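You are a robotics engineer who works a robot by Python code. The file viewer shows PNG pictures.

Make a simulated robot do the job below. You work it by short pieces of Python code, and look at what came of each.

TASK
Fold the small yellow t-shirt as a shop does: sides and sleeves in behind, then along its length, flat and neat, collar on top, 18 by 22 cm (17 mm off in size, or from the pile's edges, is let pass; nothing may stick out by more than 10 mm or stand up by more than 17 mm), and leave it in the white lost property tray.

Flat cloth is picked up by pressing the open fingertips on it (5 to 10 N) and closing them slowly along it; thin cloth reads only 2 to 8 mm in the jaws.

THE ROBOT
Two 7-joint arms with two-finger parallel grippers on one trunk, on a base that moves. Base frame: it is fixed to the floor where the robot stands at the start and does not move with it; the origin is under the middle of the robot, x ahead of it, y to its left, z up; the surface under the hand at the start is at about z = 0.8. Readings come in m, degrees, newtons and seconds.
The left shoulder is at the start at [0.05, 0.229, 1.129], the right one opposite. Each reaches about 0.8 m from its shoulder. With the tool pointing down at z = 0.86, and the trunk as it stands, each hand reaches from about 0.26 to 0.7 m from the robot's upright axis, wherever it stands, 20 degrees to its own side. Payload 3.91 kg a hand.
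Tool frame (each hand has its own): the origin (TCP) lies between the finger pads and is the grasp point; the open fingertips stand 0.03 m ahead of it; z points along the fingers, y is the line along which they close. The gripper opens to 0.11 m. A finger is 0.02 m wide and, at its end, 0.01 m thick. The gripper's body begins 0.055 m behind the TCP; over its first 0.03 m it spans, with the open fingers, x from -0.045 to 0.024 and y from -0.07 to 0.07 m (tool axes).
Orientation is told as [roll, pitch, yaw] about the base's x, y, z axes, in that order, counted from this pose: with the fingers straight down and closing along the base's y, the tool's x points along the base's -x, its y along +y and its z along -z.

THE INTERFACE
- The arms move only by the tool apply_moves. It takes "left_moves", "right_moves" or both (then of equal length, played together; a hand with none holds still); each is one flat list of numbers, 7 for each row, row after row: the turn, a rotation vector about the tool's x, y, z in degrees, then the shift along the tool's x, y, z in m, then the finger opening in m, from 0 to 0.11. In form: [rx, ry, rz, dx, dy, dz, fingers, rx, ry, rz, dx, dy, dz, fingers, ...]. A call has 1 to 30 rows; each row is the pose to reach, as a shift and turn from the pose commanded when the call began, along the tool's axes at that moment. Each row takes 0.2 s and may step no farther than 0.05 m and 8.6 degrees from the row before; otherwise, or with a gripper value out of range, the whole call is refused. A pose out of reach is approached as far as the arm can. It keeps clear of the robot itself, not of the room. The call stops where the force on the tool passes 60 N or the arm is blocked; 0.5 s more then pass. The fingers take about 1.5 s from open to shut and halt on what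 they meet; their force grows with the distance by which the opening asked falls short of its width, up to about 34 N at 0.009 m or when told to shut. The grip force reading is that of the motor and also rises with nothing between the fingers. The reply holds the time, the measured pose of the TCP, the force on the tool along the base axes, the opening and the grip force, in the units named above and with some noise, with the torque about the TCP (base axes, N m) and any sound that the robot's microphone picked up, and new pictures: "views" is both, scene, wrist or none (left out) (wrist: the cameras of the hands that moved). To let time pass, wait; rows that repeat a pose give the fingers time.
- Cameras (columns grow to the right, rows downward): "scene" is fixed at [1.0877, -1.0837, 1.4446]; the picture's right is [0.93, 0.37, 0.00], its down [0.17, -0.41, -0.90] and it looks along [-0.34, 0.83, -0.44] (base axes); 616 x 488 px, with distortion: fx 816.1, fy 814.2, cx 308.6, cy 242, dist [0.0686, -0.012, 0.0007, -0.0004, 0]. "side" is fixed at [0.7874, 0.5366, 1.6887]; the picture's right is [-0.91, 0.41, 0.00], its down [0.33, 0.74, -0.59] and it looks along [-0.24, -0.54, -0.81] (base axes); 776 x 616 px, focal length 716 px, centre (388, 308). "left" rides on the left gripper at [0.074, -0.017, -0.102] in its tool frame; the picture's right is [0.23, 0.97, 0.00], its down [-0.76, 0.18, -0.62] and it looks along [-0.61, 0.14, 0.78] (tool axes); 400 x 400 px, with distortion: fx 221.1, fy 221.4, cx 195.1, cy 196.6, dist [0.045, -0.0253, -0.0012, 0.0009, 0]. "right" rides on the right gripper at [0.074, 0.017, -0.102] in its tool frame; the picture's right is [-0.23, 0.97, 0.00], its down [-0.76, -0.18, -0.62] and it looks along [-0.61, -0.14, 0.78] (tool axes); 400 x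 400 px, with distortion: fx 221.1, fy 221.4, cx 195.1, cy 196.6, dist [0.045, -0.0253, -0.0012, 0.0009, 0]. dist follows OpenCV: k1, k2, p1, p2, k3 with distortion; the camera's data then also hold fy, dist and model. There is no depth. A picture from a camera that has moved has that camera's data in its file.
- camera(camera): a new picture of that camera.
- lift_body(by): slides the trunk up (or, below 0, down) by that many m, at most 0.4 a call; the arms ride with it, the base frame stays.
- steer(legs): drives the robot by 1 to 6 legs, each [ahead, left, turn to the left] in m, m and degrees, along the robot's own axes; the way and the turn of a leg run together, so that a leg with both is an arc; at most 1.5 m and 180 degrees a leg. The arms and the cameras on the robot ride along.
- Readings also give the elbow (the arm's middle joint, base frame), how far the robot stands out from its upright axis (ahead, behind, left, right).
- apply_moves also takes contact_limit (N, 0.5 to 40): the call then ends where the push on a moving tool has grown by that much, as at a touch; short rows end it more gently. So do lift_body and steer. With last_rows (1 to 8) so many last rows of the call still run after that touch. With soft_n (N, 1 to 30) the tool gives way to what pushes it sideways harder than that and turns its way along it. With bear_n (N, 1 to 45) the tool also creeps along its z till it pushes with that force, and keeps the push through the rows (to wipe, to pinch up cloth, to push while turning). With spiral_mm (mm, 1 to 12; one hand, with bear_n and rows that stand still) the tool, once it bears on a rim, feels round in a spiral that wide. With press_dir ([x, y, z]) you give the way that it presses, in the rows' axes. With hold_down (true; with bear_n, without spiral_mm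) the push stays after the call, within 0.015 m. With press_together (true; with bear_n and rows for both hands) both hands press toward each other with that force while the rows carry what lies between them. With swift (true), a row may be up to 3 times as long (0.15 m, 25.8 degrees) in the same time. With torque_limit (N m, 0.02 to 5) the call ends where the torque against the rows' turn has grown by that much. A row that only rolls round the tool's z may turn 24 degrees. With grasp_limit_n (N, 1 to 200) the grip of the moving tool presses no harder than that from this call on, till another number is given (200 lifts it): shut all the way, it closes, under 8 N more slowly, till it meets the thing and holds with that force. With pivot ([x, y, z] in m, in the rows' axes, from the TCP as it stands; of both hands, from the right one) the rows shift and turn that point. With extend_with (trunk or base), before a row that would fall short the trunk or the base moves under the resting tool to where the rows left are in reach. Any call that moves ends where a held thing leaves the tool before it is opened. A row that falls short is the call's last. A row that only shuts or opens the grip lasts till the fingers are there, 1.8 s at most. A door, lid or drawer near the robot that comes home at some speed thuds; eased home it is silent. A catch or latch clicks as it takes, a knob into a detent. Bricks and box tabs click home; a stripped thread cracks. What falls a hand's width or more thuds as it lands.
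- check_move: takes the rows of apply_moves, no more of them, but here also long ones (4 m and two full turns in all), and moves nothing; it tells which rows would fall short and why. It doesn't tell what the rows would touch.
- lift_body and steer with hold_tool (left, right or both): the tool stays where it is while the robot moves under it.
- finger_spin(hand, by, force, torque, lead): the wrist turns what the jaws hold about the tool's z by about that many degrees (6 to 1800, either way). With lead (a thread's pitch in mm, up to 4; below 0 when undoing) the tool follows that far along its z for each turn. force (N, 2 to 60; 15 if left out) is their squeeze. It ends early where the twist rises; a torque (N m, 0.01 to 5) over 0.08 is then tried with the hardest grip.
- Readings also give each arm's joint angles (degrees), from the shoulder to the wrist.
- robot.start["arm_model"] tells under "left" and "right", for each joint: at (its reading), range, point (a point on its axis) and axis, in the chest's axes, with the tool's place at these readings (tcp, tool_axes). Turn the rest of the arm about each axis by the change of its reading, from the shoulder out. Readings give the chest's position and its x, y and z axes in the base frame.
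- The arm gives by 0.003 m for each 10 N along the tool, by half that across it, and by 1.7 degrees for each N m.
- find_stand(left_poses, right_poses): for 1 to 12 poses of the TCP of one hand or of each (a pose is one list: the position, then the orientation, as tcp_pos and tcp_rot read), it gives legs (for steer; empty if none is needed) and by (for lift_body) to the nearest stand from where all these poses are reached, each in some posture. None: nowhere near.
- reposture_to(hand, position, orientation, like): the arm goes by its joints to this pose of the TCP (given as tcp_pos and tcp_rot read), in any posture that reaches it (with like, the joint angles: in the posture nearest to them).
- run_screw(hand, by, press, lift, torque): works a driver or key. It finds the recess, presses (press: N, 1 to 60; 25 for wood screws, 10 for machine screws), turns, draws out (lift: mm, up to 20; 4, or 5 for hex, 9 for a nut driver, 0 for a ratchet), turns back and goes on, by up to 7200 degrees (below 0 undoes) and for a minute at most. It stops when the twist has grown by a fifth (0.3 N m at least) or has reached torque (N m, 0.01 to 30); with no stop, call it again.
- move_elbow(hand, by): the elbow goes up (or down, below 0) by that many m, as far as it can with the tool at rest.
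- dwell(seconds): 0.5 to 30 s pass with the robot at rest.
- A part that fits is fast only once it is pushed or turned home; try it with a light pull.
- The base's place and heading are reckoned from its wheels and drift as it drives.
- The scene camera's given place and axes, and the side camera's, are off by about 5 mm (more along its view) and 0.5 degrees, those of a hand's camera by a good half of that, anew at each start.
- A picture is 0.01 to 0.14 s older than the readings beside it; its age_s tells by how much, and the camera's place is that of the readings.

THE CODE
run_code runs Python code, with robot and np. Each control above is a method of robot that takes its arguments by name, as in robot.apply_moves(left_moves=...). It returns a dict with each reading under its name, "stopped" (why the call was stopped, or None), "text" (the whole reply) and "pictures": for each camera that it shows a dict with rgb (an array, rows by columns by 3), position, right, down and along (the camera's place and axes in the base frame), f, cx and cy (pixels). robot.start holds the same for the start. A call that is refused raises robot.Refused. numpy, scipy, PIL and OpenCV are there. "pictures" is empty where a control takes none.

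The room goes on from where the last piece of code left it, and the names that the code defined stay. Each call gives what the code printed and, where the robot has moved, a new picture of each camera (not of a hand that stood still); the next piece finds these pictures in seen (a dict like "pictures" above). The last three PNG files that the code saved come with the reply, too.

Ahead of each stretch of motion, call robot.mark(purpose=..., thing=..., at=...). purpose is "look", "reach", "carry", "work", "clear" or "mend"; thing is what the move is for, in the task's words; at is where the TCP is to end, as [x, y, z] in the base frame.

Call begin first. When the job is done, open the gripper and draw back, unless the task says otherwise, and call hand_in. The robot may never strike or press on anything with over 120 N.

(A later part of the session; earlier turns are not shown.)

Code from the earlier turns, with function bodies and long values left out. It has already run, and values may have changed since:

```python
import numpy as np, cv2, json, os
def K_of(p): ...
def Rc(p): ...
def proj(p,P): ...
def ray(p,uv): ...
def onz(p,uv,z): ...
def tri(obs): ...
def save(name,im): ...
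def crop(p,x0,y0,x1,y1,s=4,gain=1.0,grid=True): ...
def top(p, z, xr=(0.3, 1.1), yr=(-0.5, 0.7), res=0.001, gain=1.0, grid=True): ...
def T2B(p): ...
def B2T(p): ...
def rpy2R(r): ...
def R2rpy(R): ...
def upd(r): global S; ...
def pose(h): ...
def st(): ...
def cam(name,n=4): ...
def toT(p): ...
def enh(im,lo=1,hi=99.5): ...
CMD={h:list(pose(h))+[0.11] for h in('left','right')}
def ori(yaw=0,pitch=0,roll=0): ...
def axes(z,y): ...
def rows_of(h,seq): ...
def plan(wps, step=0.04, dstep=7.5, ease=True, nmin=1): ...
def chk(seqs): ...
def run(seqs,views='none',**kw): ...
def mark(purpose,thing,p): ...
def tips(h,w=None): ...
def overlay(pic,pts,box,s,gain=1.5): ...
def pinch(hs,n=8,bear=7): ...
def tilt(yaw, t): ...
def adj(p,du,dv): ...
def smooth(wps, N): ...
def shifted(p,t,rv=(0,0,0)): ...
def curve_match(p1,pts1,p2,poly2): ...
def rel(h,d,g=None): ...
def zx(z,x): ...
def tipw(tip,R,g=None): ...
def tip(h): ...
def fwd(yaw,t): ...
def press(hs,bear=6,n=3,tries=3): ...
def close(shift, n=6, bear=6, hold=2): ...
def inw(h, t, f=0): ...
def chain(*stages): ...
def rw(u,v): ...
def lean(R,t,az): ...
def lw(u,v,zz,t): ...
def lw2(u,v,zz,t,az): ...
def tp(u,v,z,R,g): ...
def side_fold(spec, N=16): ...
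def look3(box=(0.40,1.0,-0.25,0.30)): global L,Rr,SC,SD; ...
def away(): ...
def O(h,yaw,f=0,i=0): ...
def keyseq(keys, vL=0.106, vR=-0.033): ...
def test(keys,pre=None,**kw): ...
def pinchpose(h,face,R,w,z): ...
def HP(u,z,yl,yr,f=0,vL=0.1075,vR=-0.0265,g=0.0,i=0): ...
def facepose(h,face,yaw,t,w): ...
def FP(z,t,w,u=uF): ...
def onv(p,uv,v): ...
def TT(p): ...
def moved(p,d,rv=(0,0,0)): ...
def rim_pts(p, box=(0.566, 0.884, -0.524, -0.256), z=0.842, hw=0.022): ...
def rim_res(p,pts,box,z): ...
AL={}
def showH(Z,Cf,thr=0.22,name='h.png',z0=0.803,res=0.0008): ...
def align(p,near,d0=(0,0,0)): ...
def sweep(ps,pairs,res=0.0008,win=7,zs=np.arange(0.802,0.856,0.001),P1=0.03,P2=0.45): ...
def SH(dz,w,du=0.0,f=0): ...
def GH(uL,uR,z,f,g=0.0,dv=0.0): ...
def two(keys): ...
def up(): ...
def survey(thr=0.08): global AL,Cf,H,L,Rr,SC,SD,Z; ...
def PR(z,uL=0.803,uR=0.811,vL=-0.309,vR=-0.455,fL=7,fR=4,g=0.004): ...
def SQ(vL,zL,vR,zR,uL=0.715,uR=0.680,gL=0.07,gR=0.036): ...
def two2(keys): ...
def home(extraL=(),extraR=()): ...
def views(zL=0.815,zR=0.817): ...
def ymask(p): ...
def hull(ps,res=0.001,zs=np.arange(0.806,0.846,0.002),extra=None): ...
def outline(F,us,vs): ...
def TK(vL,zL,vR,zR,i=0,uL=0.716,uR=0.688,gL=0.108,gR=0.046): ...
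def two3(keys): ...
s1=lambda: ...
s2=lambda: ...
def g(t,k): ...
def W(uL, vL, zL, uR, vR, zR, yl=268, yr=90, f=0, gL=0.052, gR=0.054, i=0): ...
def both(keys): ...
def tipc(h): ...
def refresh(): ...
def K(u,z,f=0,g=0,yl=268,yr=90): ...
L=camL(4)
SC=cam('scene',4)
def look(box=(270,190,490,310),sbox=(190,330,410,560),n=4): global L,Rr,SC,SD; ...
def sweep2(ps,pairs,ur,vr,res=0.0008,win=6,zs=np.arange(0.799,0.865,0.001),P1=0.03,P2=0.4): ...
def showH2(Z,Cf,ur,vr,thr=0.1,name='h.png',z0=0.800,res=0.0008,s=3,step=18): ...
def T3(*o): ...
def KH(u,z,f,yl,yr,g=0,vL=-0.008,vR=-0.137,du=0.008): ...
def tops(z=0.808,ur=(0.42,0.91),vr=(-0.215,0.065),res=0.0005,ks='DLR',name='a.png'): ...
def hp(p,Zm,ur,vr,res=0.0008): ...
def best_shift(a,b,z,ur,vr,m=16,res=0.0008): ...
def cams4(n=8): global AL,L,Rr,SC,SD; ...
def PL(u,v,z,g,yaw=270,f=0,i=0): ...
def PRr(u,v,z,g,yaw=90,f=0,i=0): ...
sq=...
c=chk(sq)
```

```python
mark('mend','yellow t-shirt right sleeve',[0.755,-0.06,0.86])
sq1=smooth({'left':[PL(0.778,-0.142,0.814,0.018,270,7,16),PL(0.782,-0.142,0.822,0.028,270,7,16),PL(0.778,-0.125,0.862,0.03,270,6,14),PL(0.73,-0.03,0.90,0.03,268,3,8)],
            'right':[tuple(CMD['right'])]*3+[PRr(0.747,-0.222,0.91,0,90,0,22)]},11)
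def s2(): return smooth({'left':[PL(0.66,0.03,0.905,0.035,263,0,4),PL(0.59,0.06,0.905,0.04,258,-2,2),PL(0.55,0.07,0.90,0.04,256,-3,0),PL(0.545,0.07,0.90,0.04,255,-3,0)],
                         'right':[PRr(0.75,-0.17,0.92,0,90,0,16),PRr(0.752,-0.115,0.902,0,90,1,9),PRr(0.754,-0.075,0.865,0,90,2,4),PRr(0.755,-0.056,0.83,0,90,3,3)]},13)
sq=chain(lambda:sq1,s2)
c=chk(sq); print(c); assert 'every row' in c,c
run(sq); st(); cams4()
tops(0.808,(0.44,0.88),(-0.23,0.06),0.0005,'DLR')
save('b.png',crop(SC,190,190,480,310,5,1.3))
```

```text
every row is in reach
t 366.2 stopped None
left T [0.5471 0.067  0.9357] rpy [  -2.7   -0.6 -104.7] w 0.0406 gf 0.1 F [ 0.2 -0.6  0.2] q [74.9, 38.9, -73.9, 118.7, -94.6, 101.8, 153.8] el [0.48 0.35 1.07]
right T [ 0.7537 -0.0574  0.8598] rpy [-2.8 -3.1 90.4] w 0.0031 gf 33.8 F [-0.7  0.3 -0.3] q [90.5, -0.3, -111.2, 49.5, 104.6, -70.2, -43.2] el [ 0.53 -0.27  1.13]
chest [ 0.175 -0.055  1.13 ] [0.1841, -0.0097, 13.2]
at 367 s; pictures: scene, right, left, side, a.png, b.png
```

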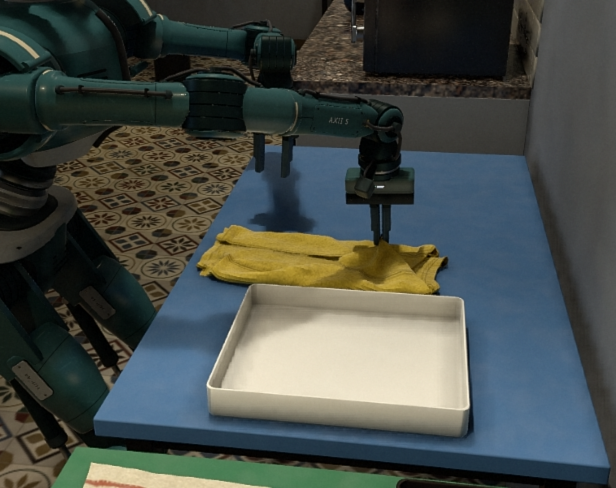

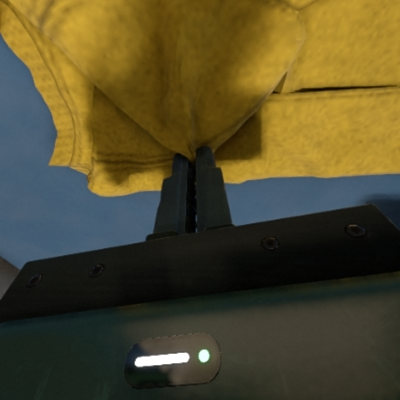

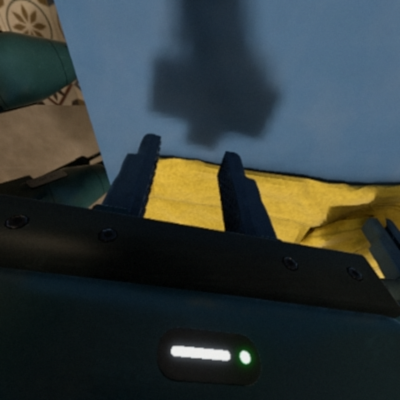

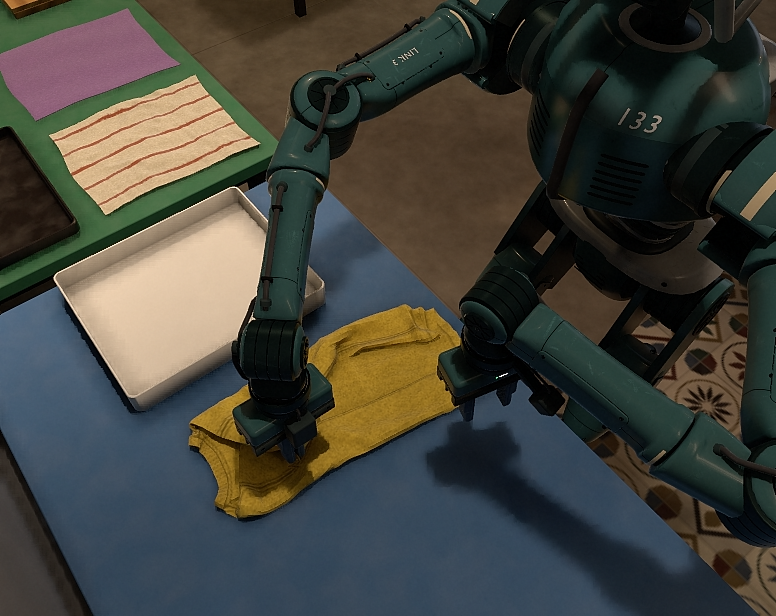

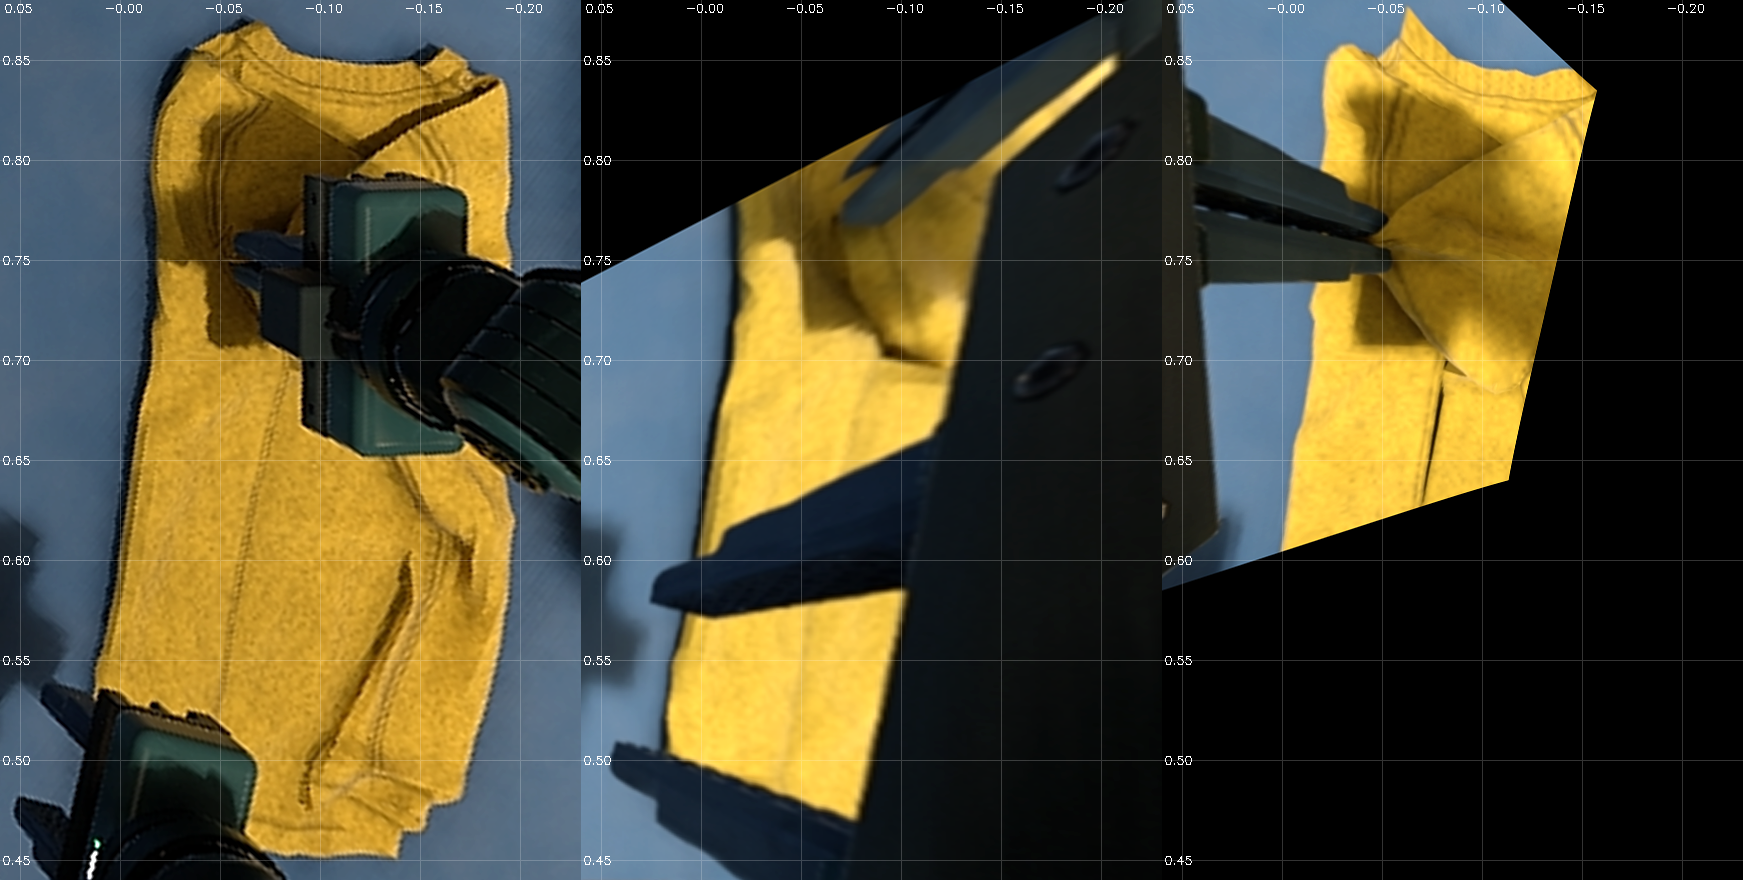

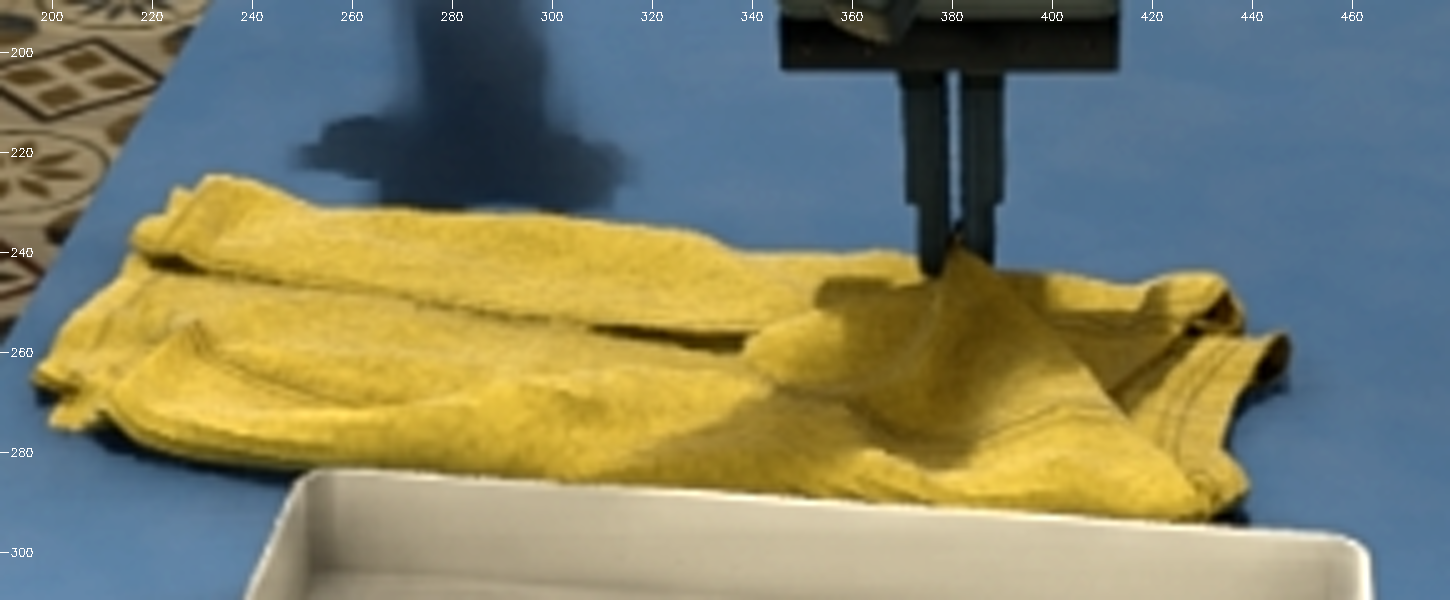

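```python
mark('mend','yellow t-shirt right flap',[0.575,-0.135,0.89])
def s1(): return smooth({'right':[PRr(0.755,-0.05,0.82,0,90,3,3),PRr(0.755,-0.048,0.814,0,90,3,3)],'left':[PL(0.545,0.068,0.90,0.04,249,-3),PL(0.545,0.066,0.90,0.04,241,-2)]},4)
def s2(): return smooth({'right':[PRr(0.762,-0.048,0.813,0.018,90,3,3),PRr(0.766,-0.048,0.822,0.028,90,3,3),PRr(0.766,-0.07,0.86,0.04,89,2,2),PRr(0.762,-0.15,0.875,0.06,88,0,0),PRr(0.76,-0.188,0.855,0.064,87,0,0)],
                         'left':[PL(0.546,0.063,0.90,0.04,234),PL(0.547,0.058,0.90,0.04,227),PL(0.55,0.04,0.90,0.04,212),PL(0.56,-0.04,0.89,0.04,190),PL(0.572,-0.125,0.868,0.04,170)]},16)
sq=chain(s1,s2)
c=chk(sq); print(c); assert 'every row' in c,c
run(sq); st(); cams4()
tops(0.81,(0.44,0.88),(-0.23,0.06),0.0005,'DLR')
save('b.png',crop(SC,190,190,480,310,5,1.3))
```

```text
every row is in reach
t 371.2 stopped None
left T [ 0.5718 -0.1281  0.9032] rpy [-1.000e-01 -2.000e-01  1.699e+02] w 0.0406 gf 0.1 F [-0.1 -0.5  0.4] q [77.9, 3.3, -83.7, 89.8, -101.9, 95.6, 75.8] el [0.53 0.17 1.07]
right T [ 0.7594 -0.1876  0.8847] rpy [ 0.   0.  87.3] w 0.0636 gf 0.1 F [-0.5  0.3 -0.3] q [94.7, 16.7, -111.9, 59.9, 104.7, -74.7, -47.5] el [ 0.52 -0.36  1.15]
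chest [ 0.175 -0.055  1.131] [0.1841, -0.0097, 13.2]
at 371 s; pictures: scene, right, left, side, a.png, b.png
```

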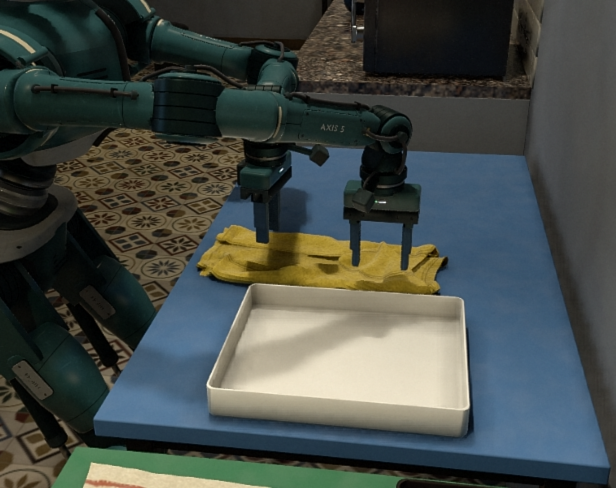

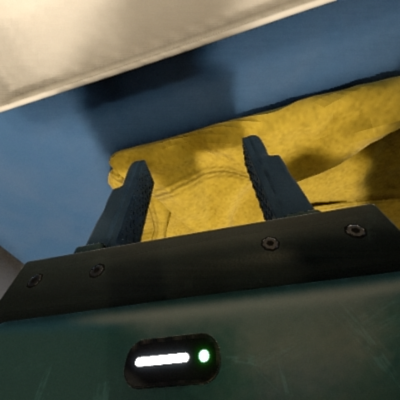

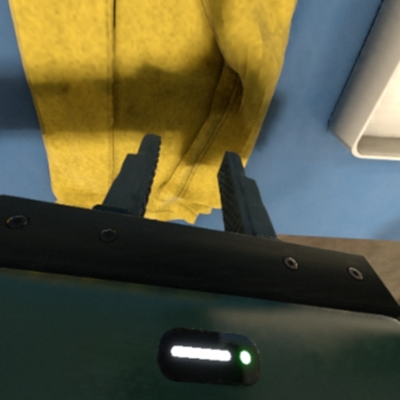

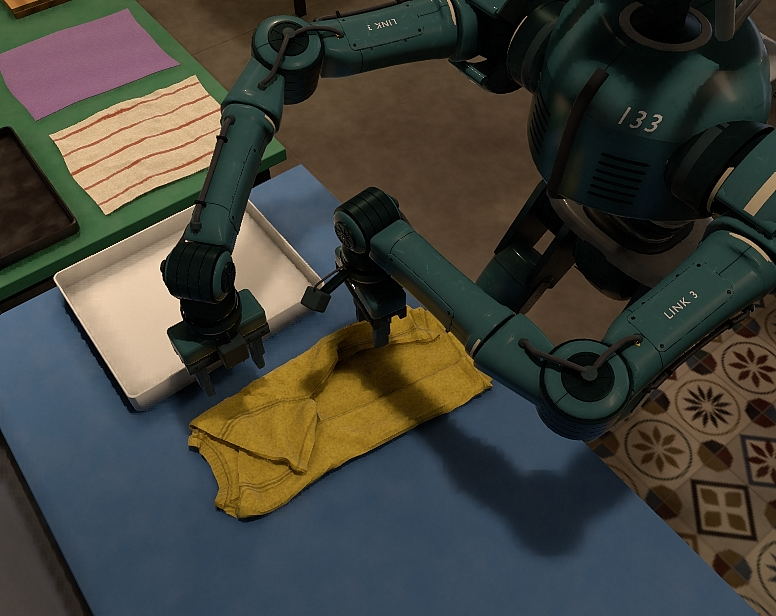

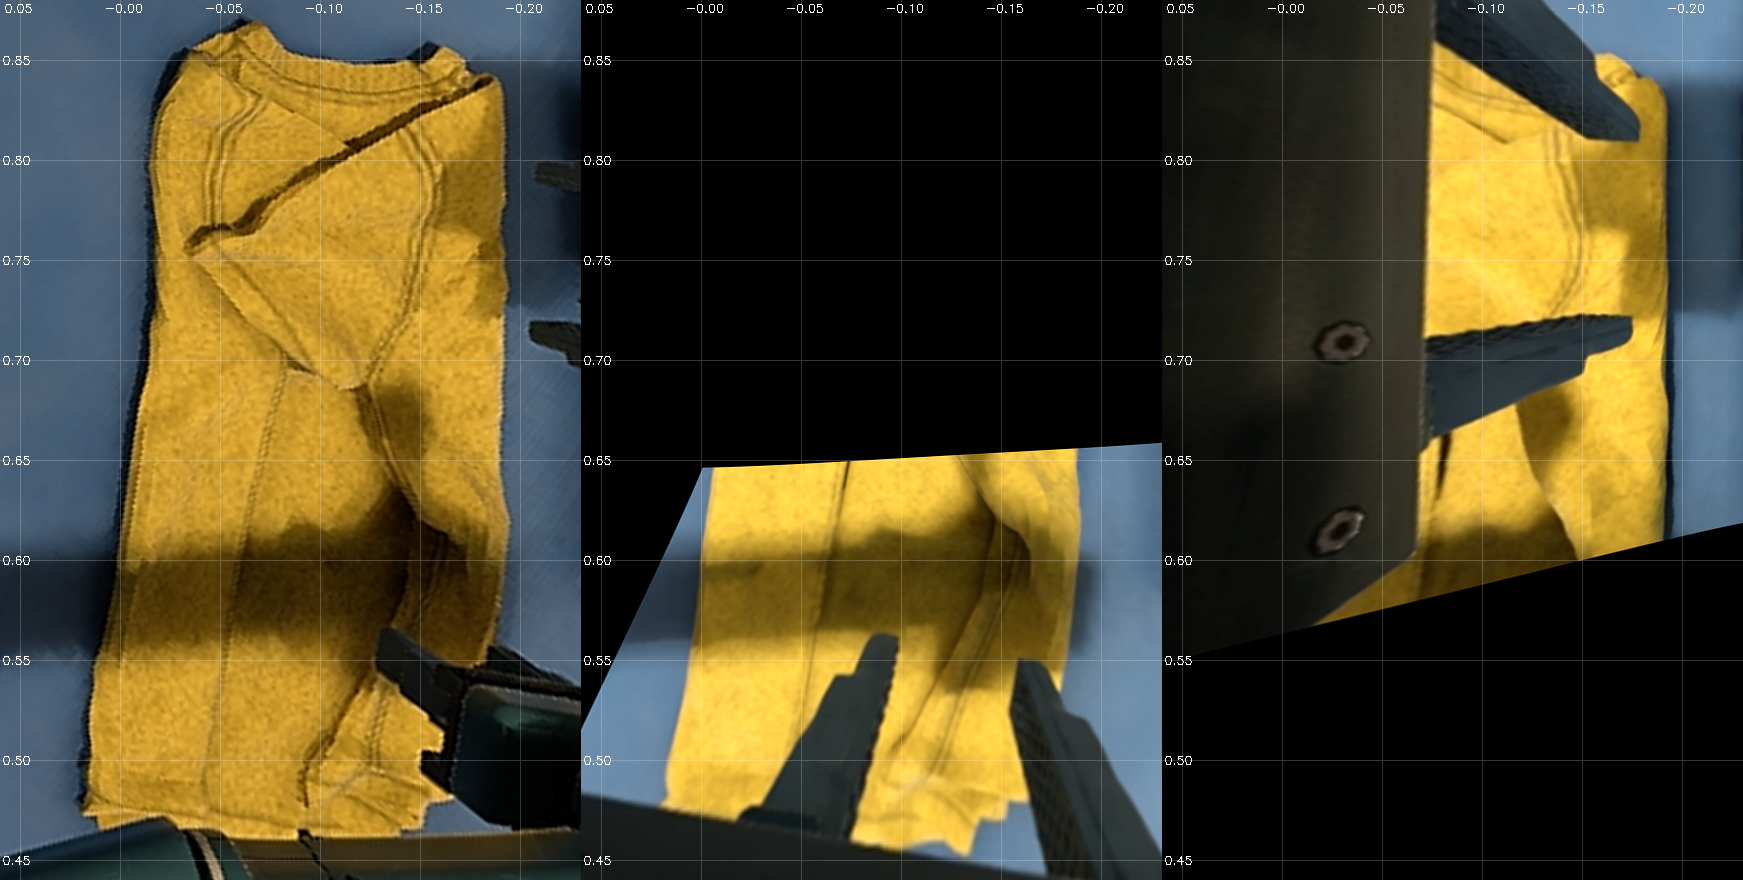

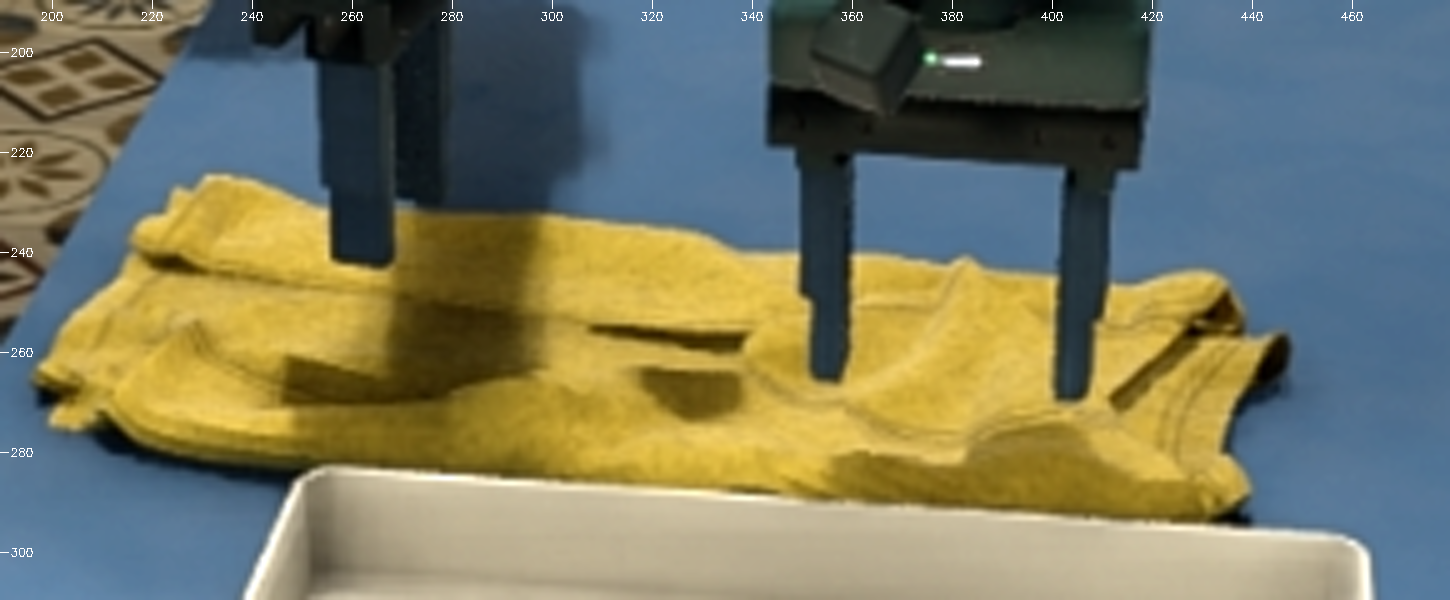

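```python
mark('mend','yellow t-shirt right flap',[0.585,-0.163,0.84])
sq=smooth({'right':[PRr(0.762,-0.188,0.825,0.064,88),PRr(0.762,-0.183,0.8055,0.064,88)],
           'left':[PL(0.583,-0.141,0.835,0.04,170),PL(0.585,-0.144,0.8068,0.04,170)]},7)
c=chk(sq); assert 'every row' in c,c
run(sq); press(['right'],12,3); st()
ax=O('left',170)@[0,1,0]; ax=ax*np.sign(-ax[1])   # toward the right
ks=[PL(0.585+ax[0]*0.018*(1-s),-0.144+ax[1]*0.018*(1-s),0.8068,0.04*s,170) for s in (0.8,0.6,0.4,0.2,0,0,0)]
run({'left':ks}); st()
p=tipc('left'); print(p)
run(smooth({'left':[PL(0.583,-0.156,0.82,0,170),PL(0.586,-0.142,0.83,0,171)]},4)); st()
look((190,170,400,300),(250,280,500,480))
```

```text
press {'right': (np.float64(0.8324), array([-3.1, -1.2, 12.3]))}
t 373.8 stopped None
left T [ 0.5845 -0.1469  0.8426] rpy [ 0.000e+00 -1.000e-01  1.701e+02] w 0.0406 gf 0.1 F [ 0.1 -0.4  0.4] q [73.2, -0.7, -88.3, 80.5, -106.7, 89.2, 71.8] el [0.52 0.15 1.04]
right T [ 0.7617 -0.1826  0.8324] rpy [-0.2 -0.2 88. ] w 0.0636 gf 0.0 F [-3.1 -1.2 12.3] q [88.2, 14.1, -111.7, 54.7, 101.8, -70.9, -49.6] el [ 0.53 -0.34  1.12]
chest [ 0.174 -0.055  1.132] [0.184, -0.0097, 13.2]
t 376.1 stopped None
left T [ 0.5817 -0.1649  0.8423] rpy [-1.000e-01  1.000e-01  1.701e+02] w 0.0027 gf 20.9 F [ 0.1 -0.   0.9] q [73.2, -4.0, -88.5, 77.4, -106.9, 89.0, 72.1] el [0.52 0.13 1.04]
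right T [ 0.7619 -0.1825  0.8324] rpy [-0.2 -0.2 88. ] w 0.0636 gf 0.1 F [-3.1 -1.1 11.8] q [88.3, 14.1, -111.7, 54.7, 101.8, -70.9, -49.6] el [ 0.53 -0.34  1.12]
chest [ 0.174 -0.055  1.131] [0.1841, -0.0097, 13.2]
[ 0.5817153  -0.16486161  0.81230009]
t 377.4 stopped None
left T [ 0.5854 -0.1455  0.8652] rpy [  0.    0.3 170.8] w 0.0023 gf 20.8 F [-0.2 -0.6  0.1] q [75.2, -0.2, -86.7, 82.3, -105.3, 91.1, 73.3] el [0.53 0.15 1.05]
right T [ 0.7619 -0.1825  0.8324] rpy [-0.2 -0.2 88. ] w 0.0636 gf 0.0 F [-2.9 -1.2 11.8] q [88.3, 14.1, -111.6, 54.7, 101.8, -70.9, -49.6] el [ 0.53 -0.34  1.12]
chest [ 0.174 -0.055  1.131] [0.1841, -0.0097, 13.2]
at 378 s; pictures: scene, right, left, side, a.png, b.png
```

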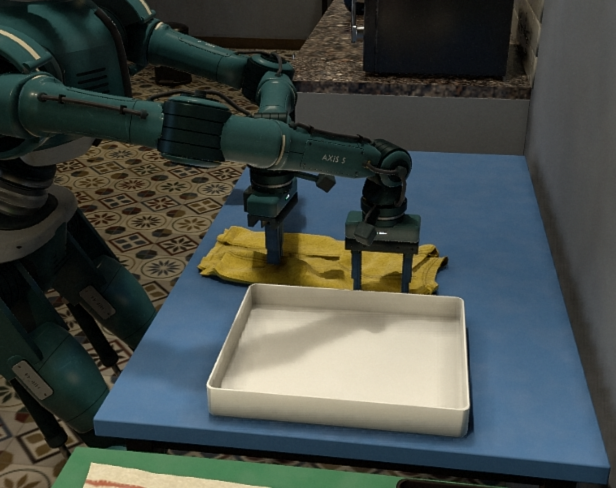

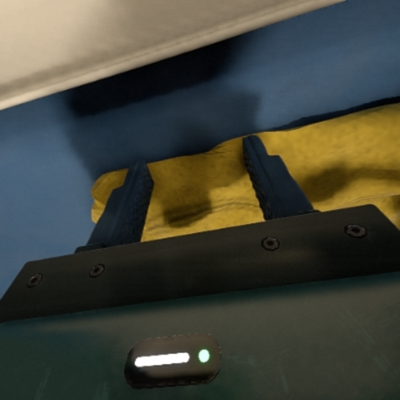

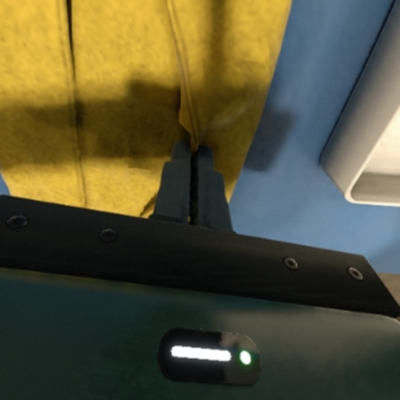

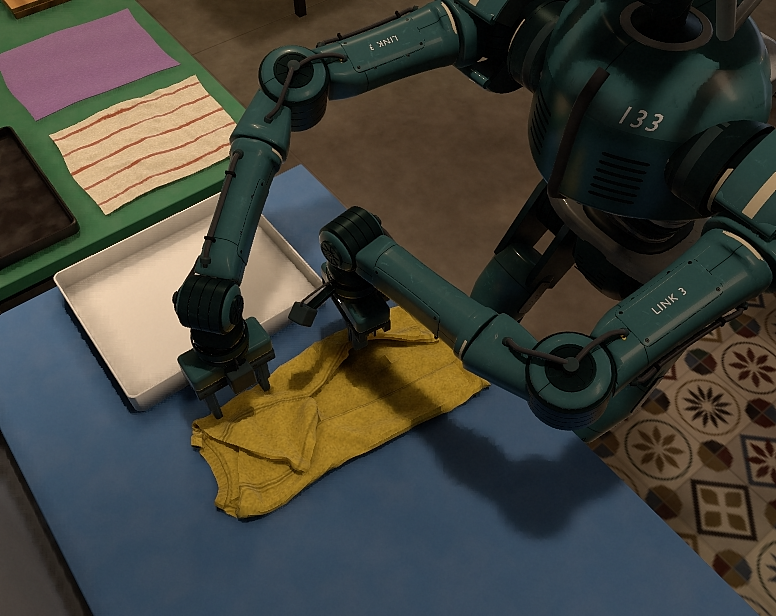

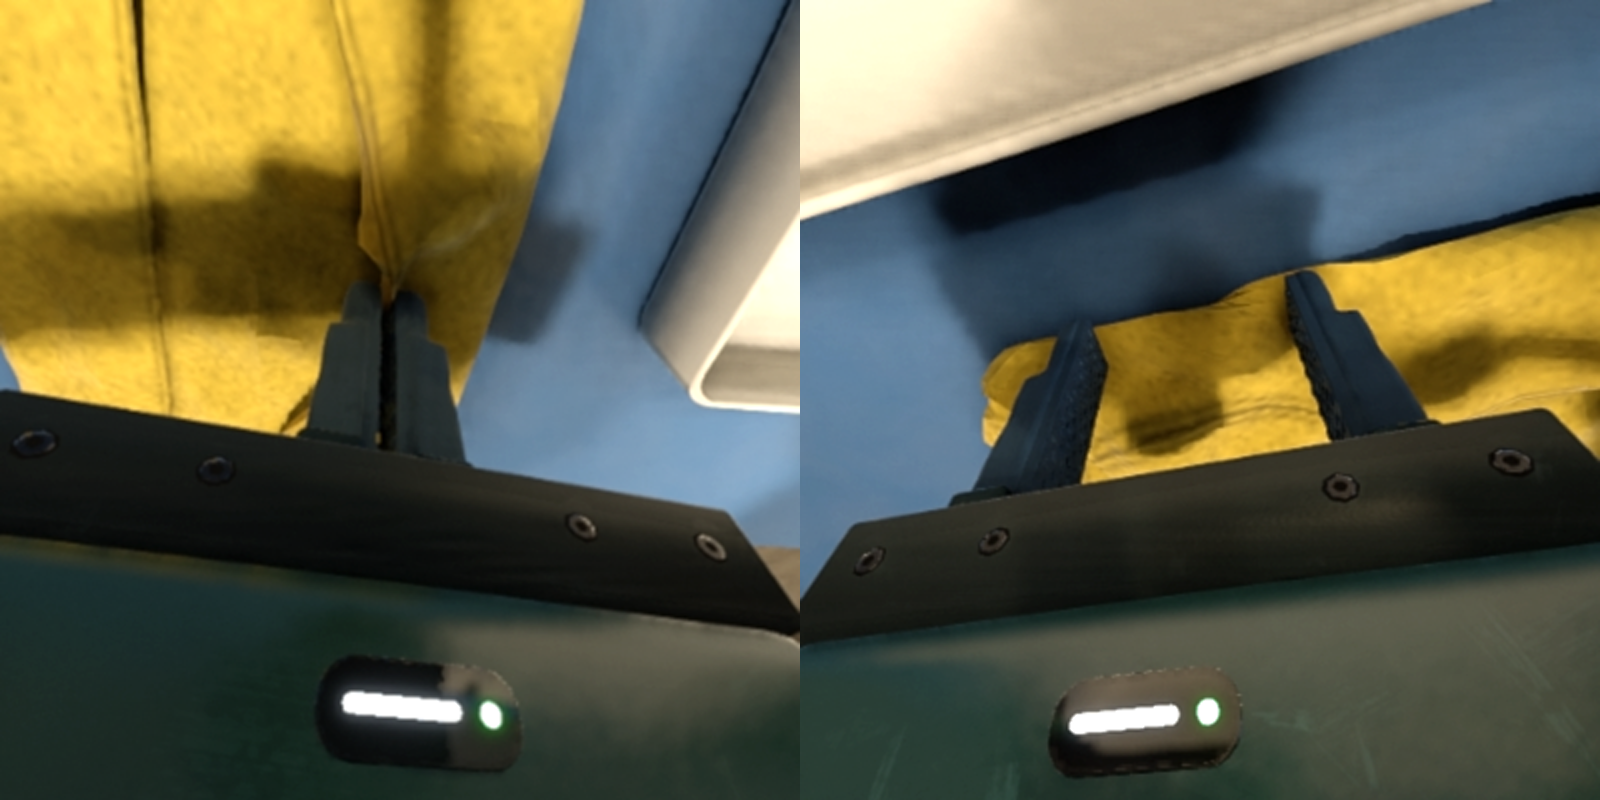

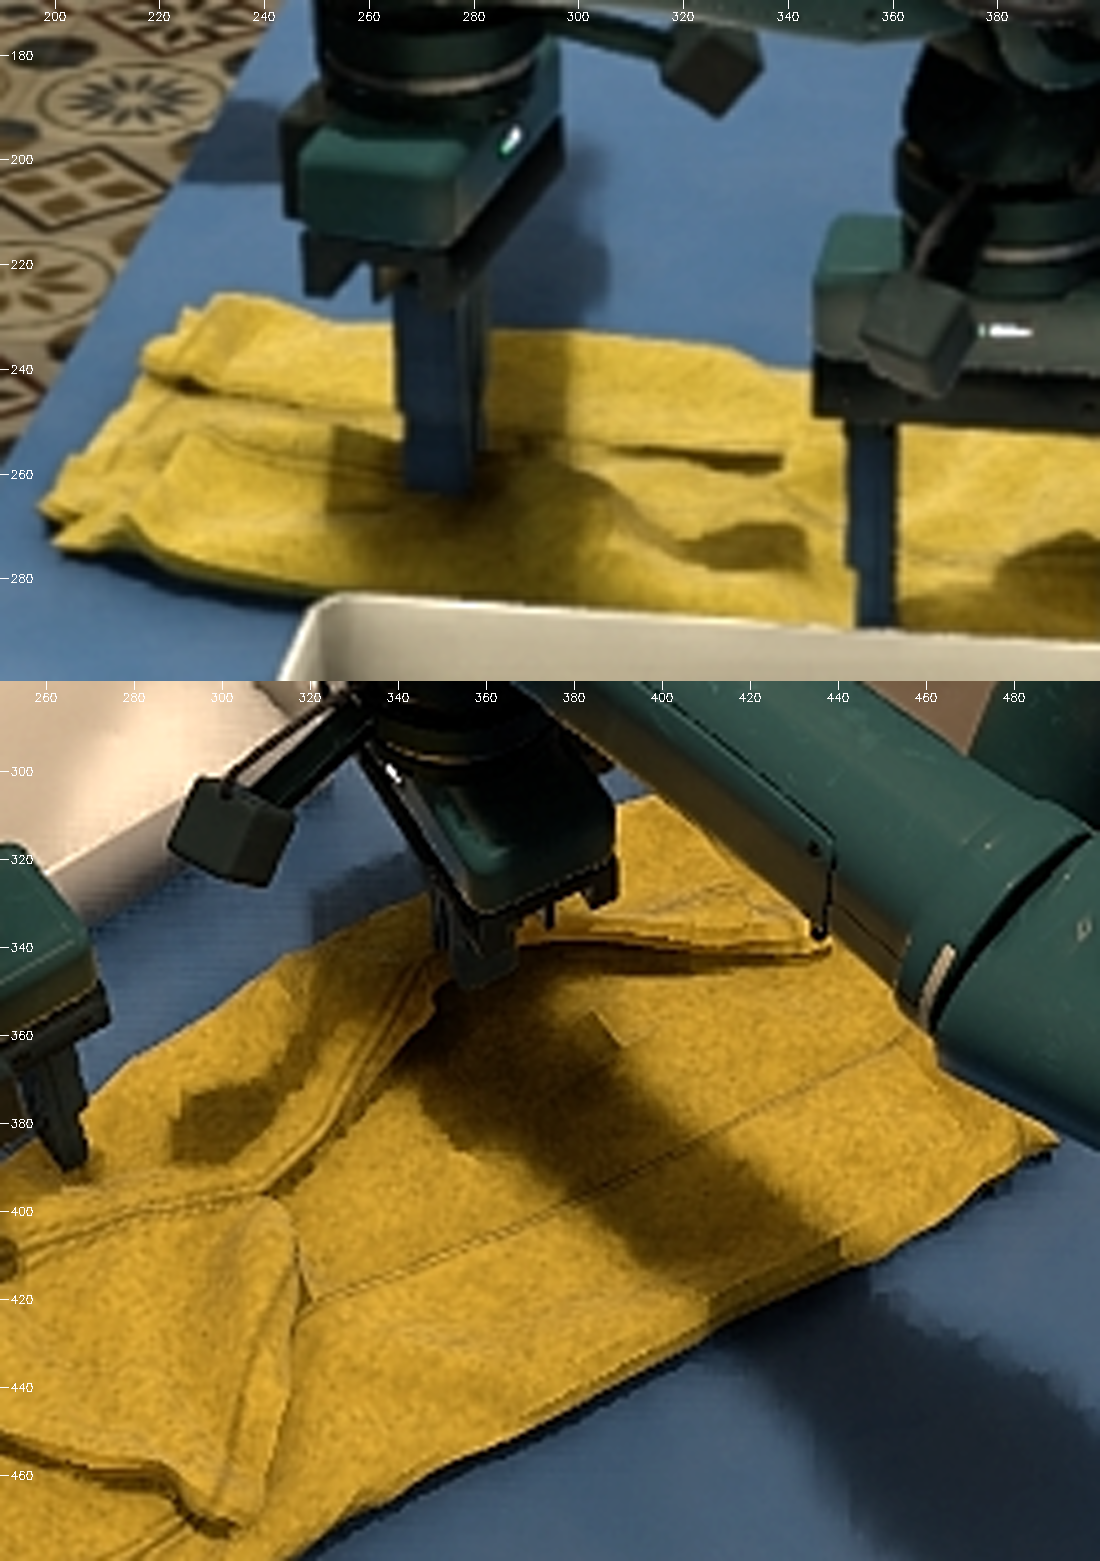

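```python
mark('mend','yellow t-shirt right flap',[0.585,-0.112,0.85])
run(smooth({'left':[PL(0.586,-0.125,0.828,0,172),PL(0.585,-0.112,0.818,0,173)]},6)); st(); cams4()
tops(0.807,(0.44,0.88),(-0.23,0.06),0.0005,'DLR')
save('b.png',crop(SC,190,190,480,310,5,1.3))
def edges(k,z,us_,vr=(-0.24,0.08),res=0.0005):
    p=AL[k]; M=ymask(p); vs_=np.arange(vr[1],vr[0],-res); out=[]
    for u in us_:
        uv=proj(p,np.stack([np.full(len(vs_),u),vs_,np.full(len(vs_),z)],1)).astype(np.float32)
        m=cv2.remap(M,uv[None,:,0],uv[None,:,1],cv2.INTER_LINEAR)[0]>0.5; j=np.where(m)[0]
        out.append((round(float(u),2),round(float(vs_[j[0]]),3),round(float(vs_[j[-1]]),3),round(float(vs_[j[0]]-vs_[j[-1]]),3)) if len(j) else None)
    return out
print(edges('L',0.806,np.arange(0.5,0.67,0.02)))
print(edges('D',0.806,np.arange(0.48,0.85,0.02)))
```

```text
t 379.1 stopped None
left T [ 0.5848 -0.1151  0.8532] rpy [-3.000e-01  1.000e-01  1.729e+02] w 0.0023 gf 21.3 F [ 0.3 -0.6  0.3] q [74.0, 5.2, -87.4, 87.2, -106.1, 90.5, 75.1] el [0.53 0.18 1.05]
right T [ 0.7619 -0.1825  0.8324] rpy [-0.2 -0.2 88. ] w 0.0636 gf 0.0 F [-3.  -1.1 11.8] q [88.3, 14.1, -111.6, 54.7, 101.8, -70.9, -49.6] el [ 0.53 -0.34  1.12]
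chest [ 0.174 -0.055  1.131] [0.1841, -0.0097, 13.2]
[None, (0.52, -0.03, -0.168, 0.138), (0.54, 0.008, -0.17, 0.178), (0.56, 0.006, -0.17, 0.176), (0.58, 0.004, -0.173, 0.177), (0.6, 0.002, -0.175, 0.177), (0.62, -0.001, -0.178, 0.177), (0.64, -0.009, -0.18, 0.171), (0.66, -0.072, -0.183, 0.112)]
[(0.48, -0.017, -0.117, 0.1), (0.5, 0.013, -0.201, 0.214), (0.52, 0.013, -0.124, 0.137), (0.54, 0.011, -0.218, 0.229), (0.56, 0.006, -0.204, 0.21), (0.58, 0.003, -0.176, 0.179), (0.6, -0.001, -0.177, 0.176), (0.62, -0.002, -0.18, 0.178), (0.64, -0.006, -0.182, 0.177), (0.66, -0.008, -0.184, 0.176), (0.68, -0.011, -0.189, 0.179), (0.7, -0.016, -0.232, 0.216), (0.72, -0.018, -0.239, 0.221), (0.74, -0.019, -0.211, 0.193), (0.76, -0.02, -0.211, 0.192), (0.78, -0.018, -0.236, 0.219), (0.8, -0.017, -0.175, 0.159), (0.82, -0.02, -0.187, 0.168), (0.84, -0.028, -0.184, 0.157)]
at 379 s; pictures: scene, left, side, a.png, b.png
```

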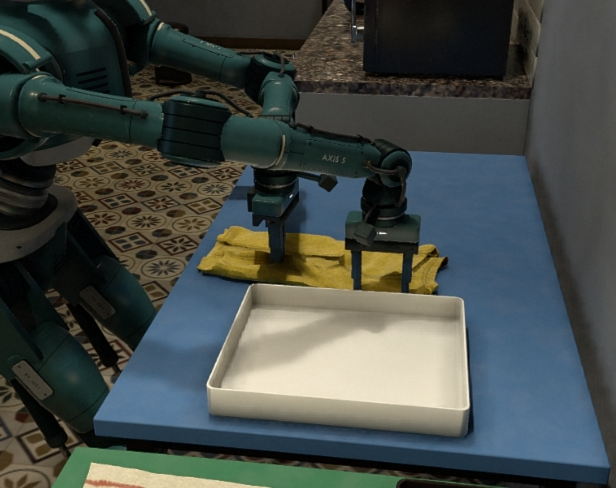

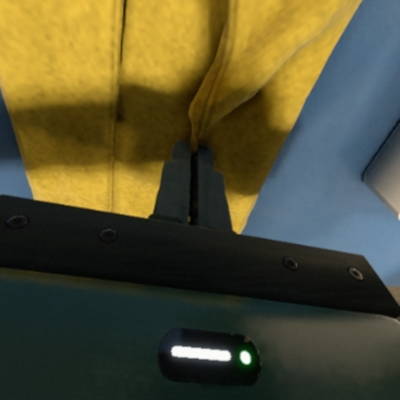

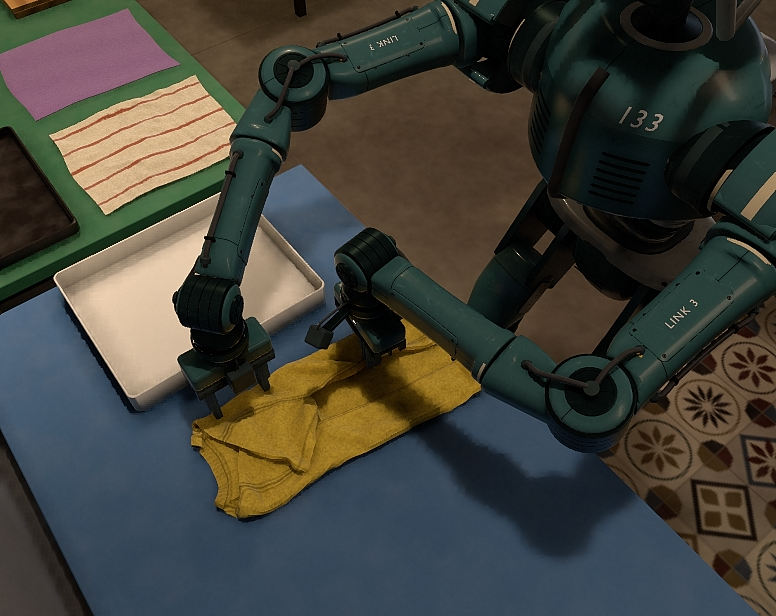

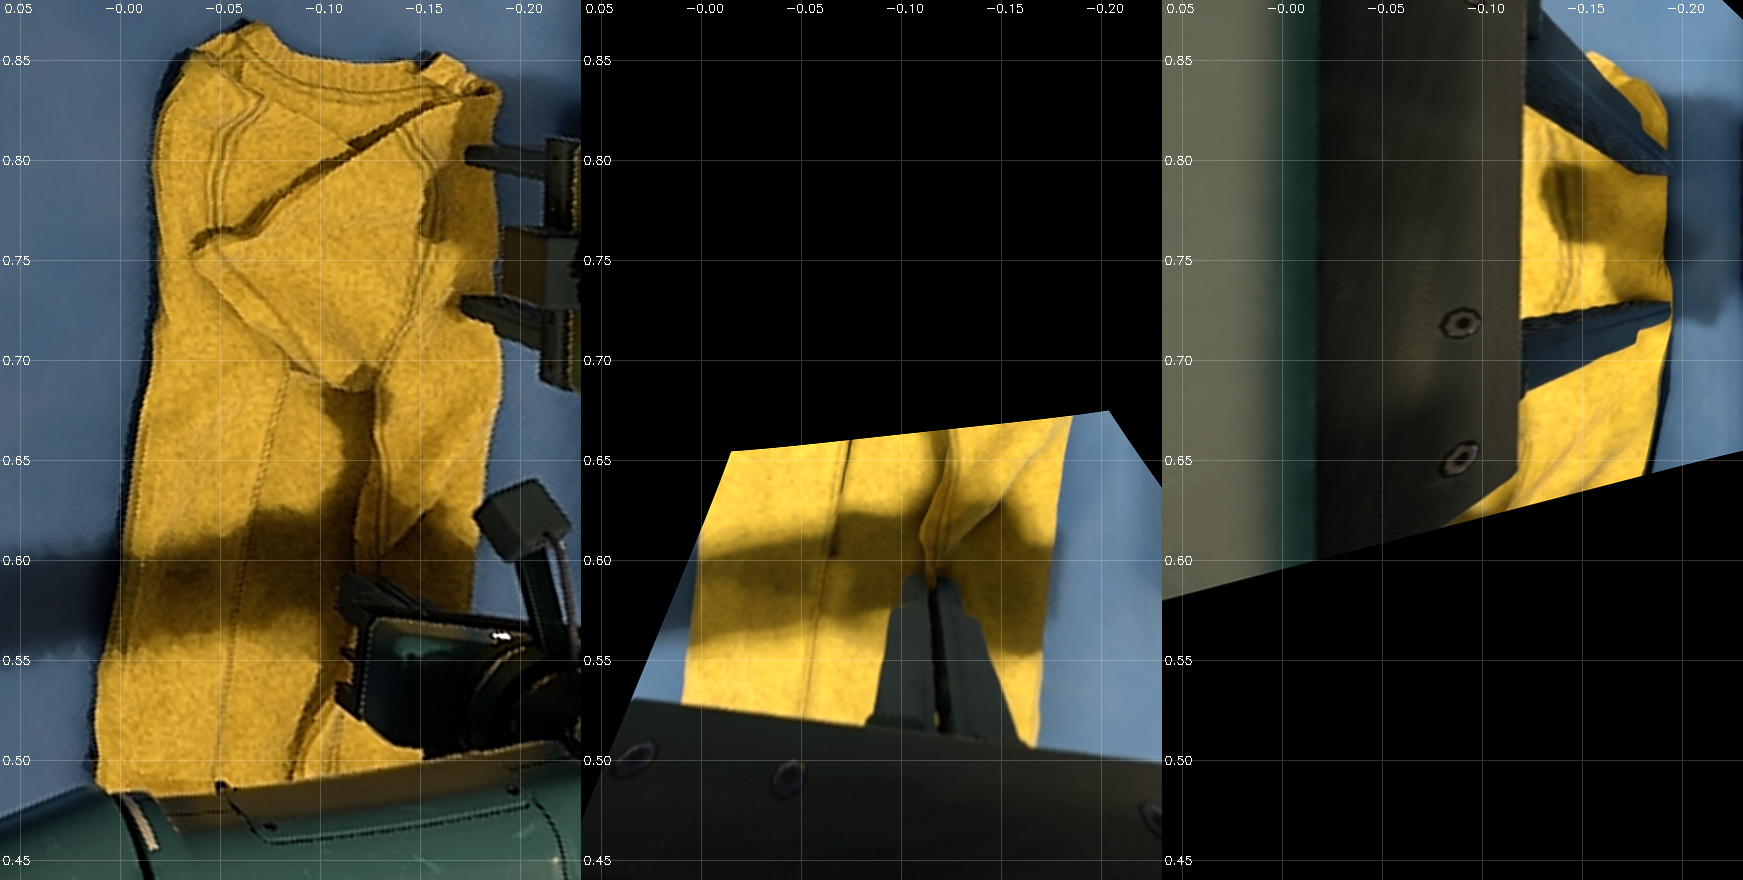

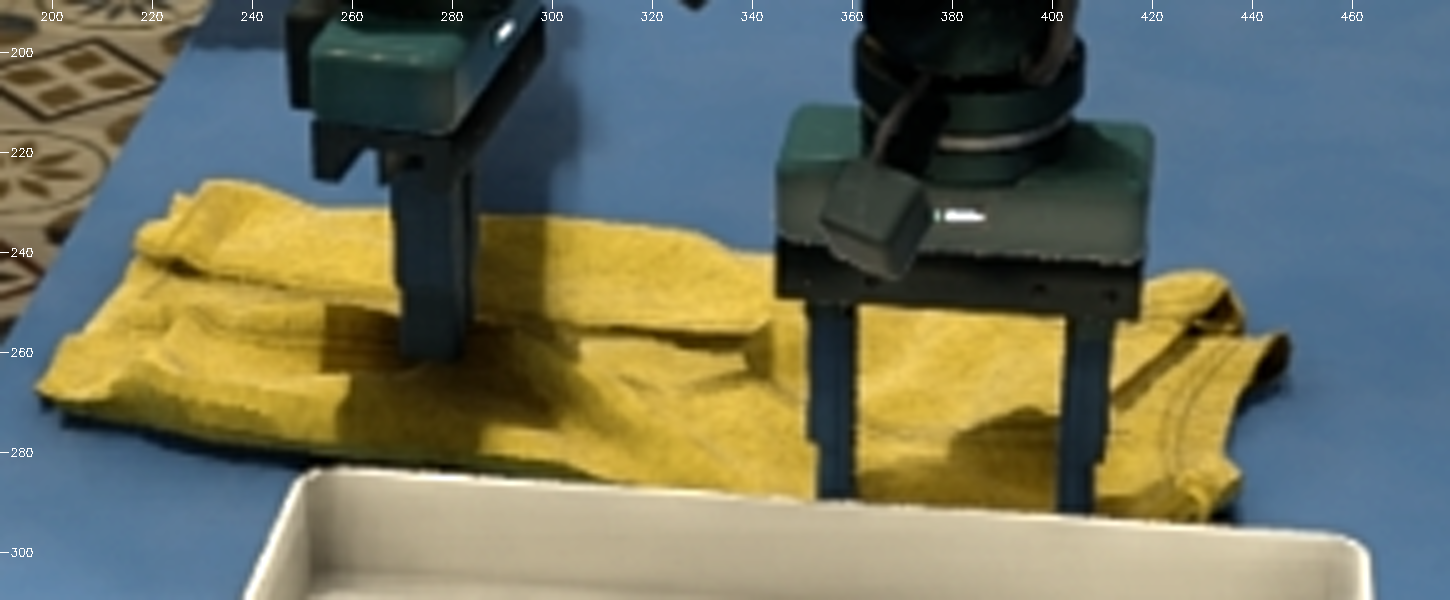

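```python
mark('mend','yellow t-shirt right flap',[0.52,-0.075,0.89])
sq=smooth({'left':[PL(0.585,-0.109,0.810,0,173),PL(0.586,-0.100,0.809,0.02,173),PL(0.587,-0.093,0.812,0.033,173),PL(0.578,-0.088,0.84,0.034,174),PL(0.52,-0.075,0.875,0.034,176)]},13)
c=chk(sq); assert 'every row' in c,c
run(sq); st(); cams4()
tops(0.807,(0.43,0.88),(-0.23,0.06),0.0005,'DL')
save('b.png',crop(SC,190,190,480,310,5,1.3))
save('c.png',crop(L,20,0,380,220,4,1.2))
```

```text
t 382.1 stopped None
left T [ 0.5195 -0.0784  0.9102] rpy [  0.2   0.  175.8] w 0.0331 gf 0.1 F [ 0.  -0.4  0.4] q [76.9, 12.9, -83.3, 108.8, -100.9, 97.4, 90.8] el [0.53 0.22 1.06]
right T [ 0.7619 -0.1825  0.8324] rpy [-0.2 -0.2 88. ] w 0.0636 gf 0.1 F [-2.6 -1.1 11.5] q [88.3, 14.1, -111.6, 54.7, 101.8, -70.9, -49.6] el [ 0.53 -0.34  1.12]
chest [ 0.174 -0.055  1.131] [0.1841, -0.0097, 13.2]
at 382 s; pictures: scene, left, side, a.png, b.png, c.png
```

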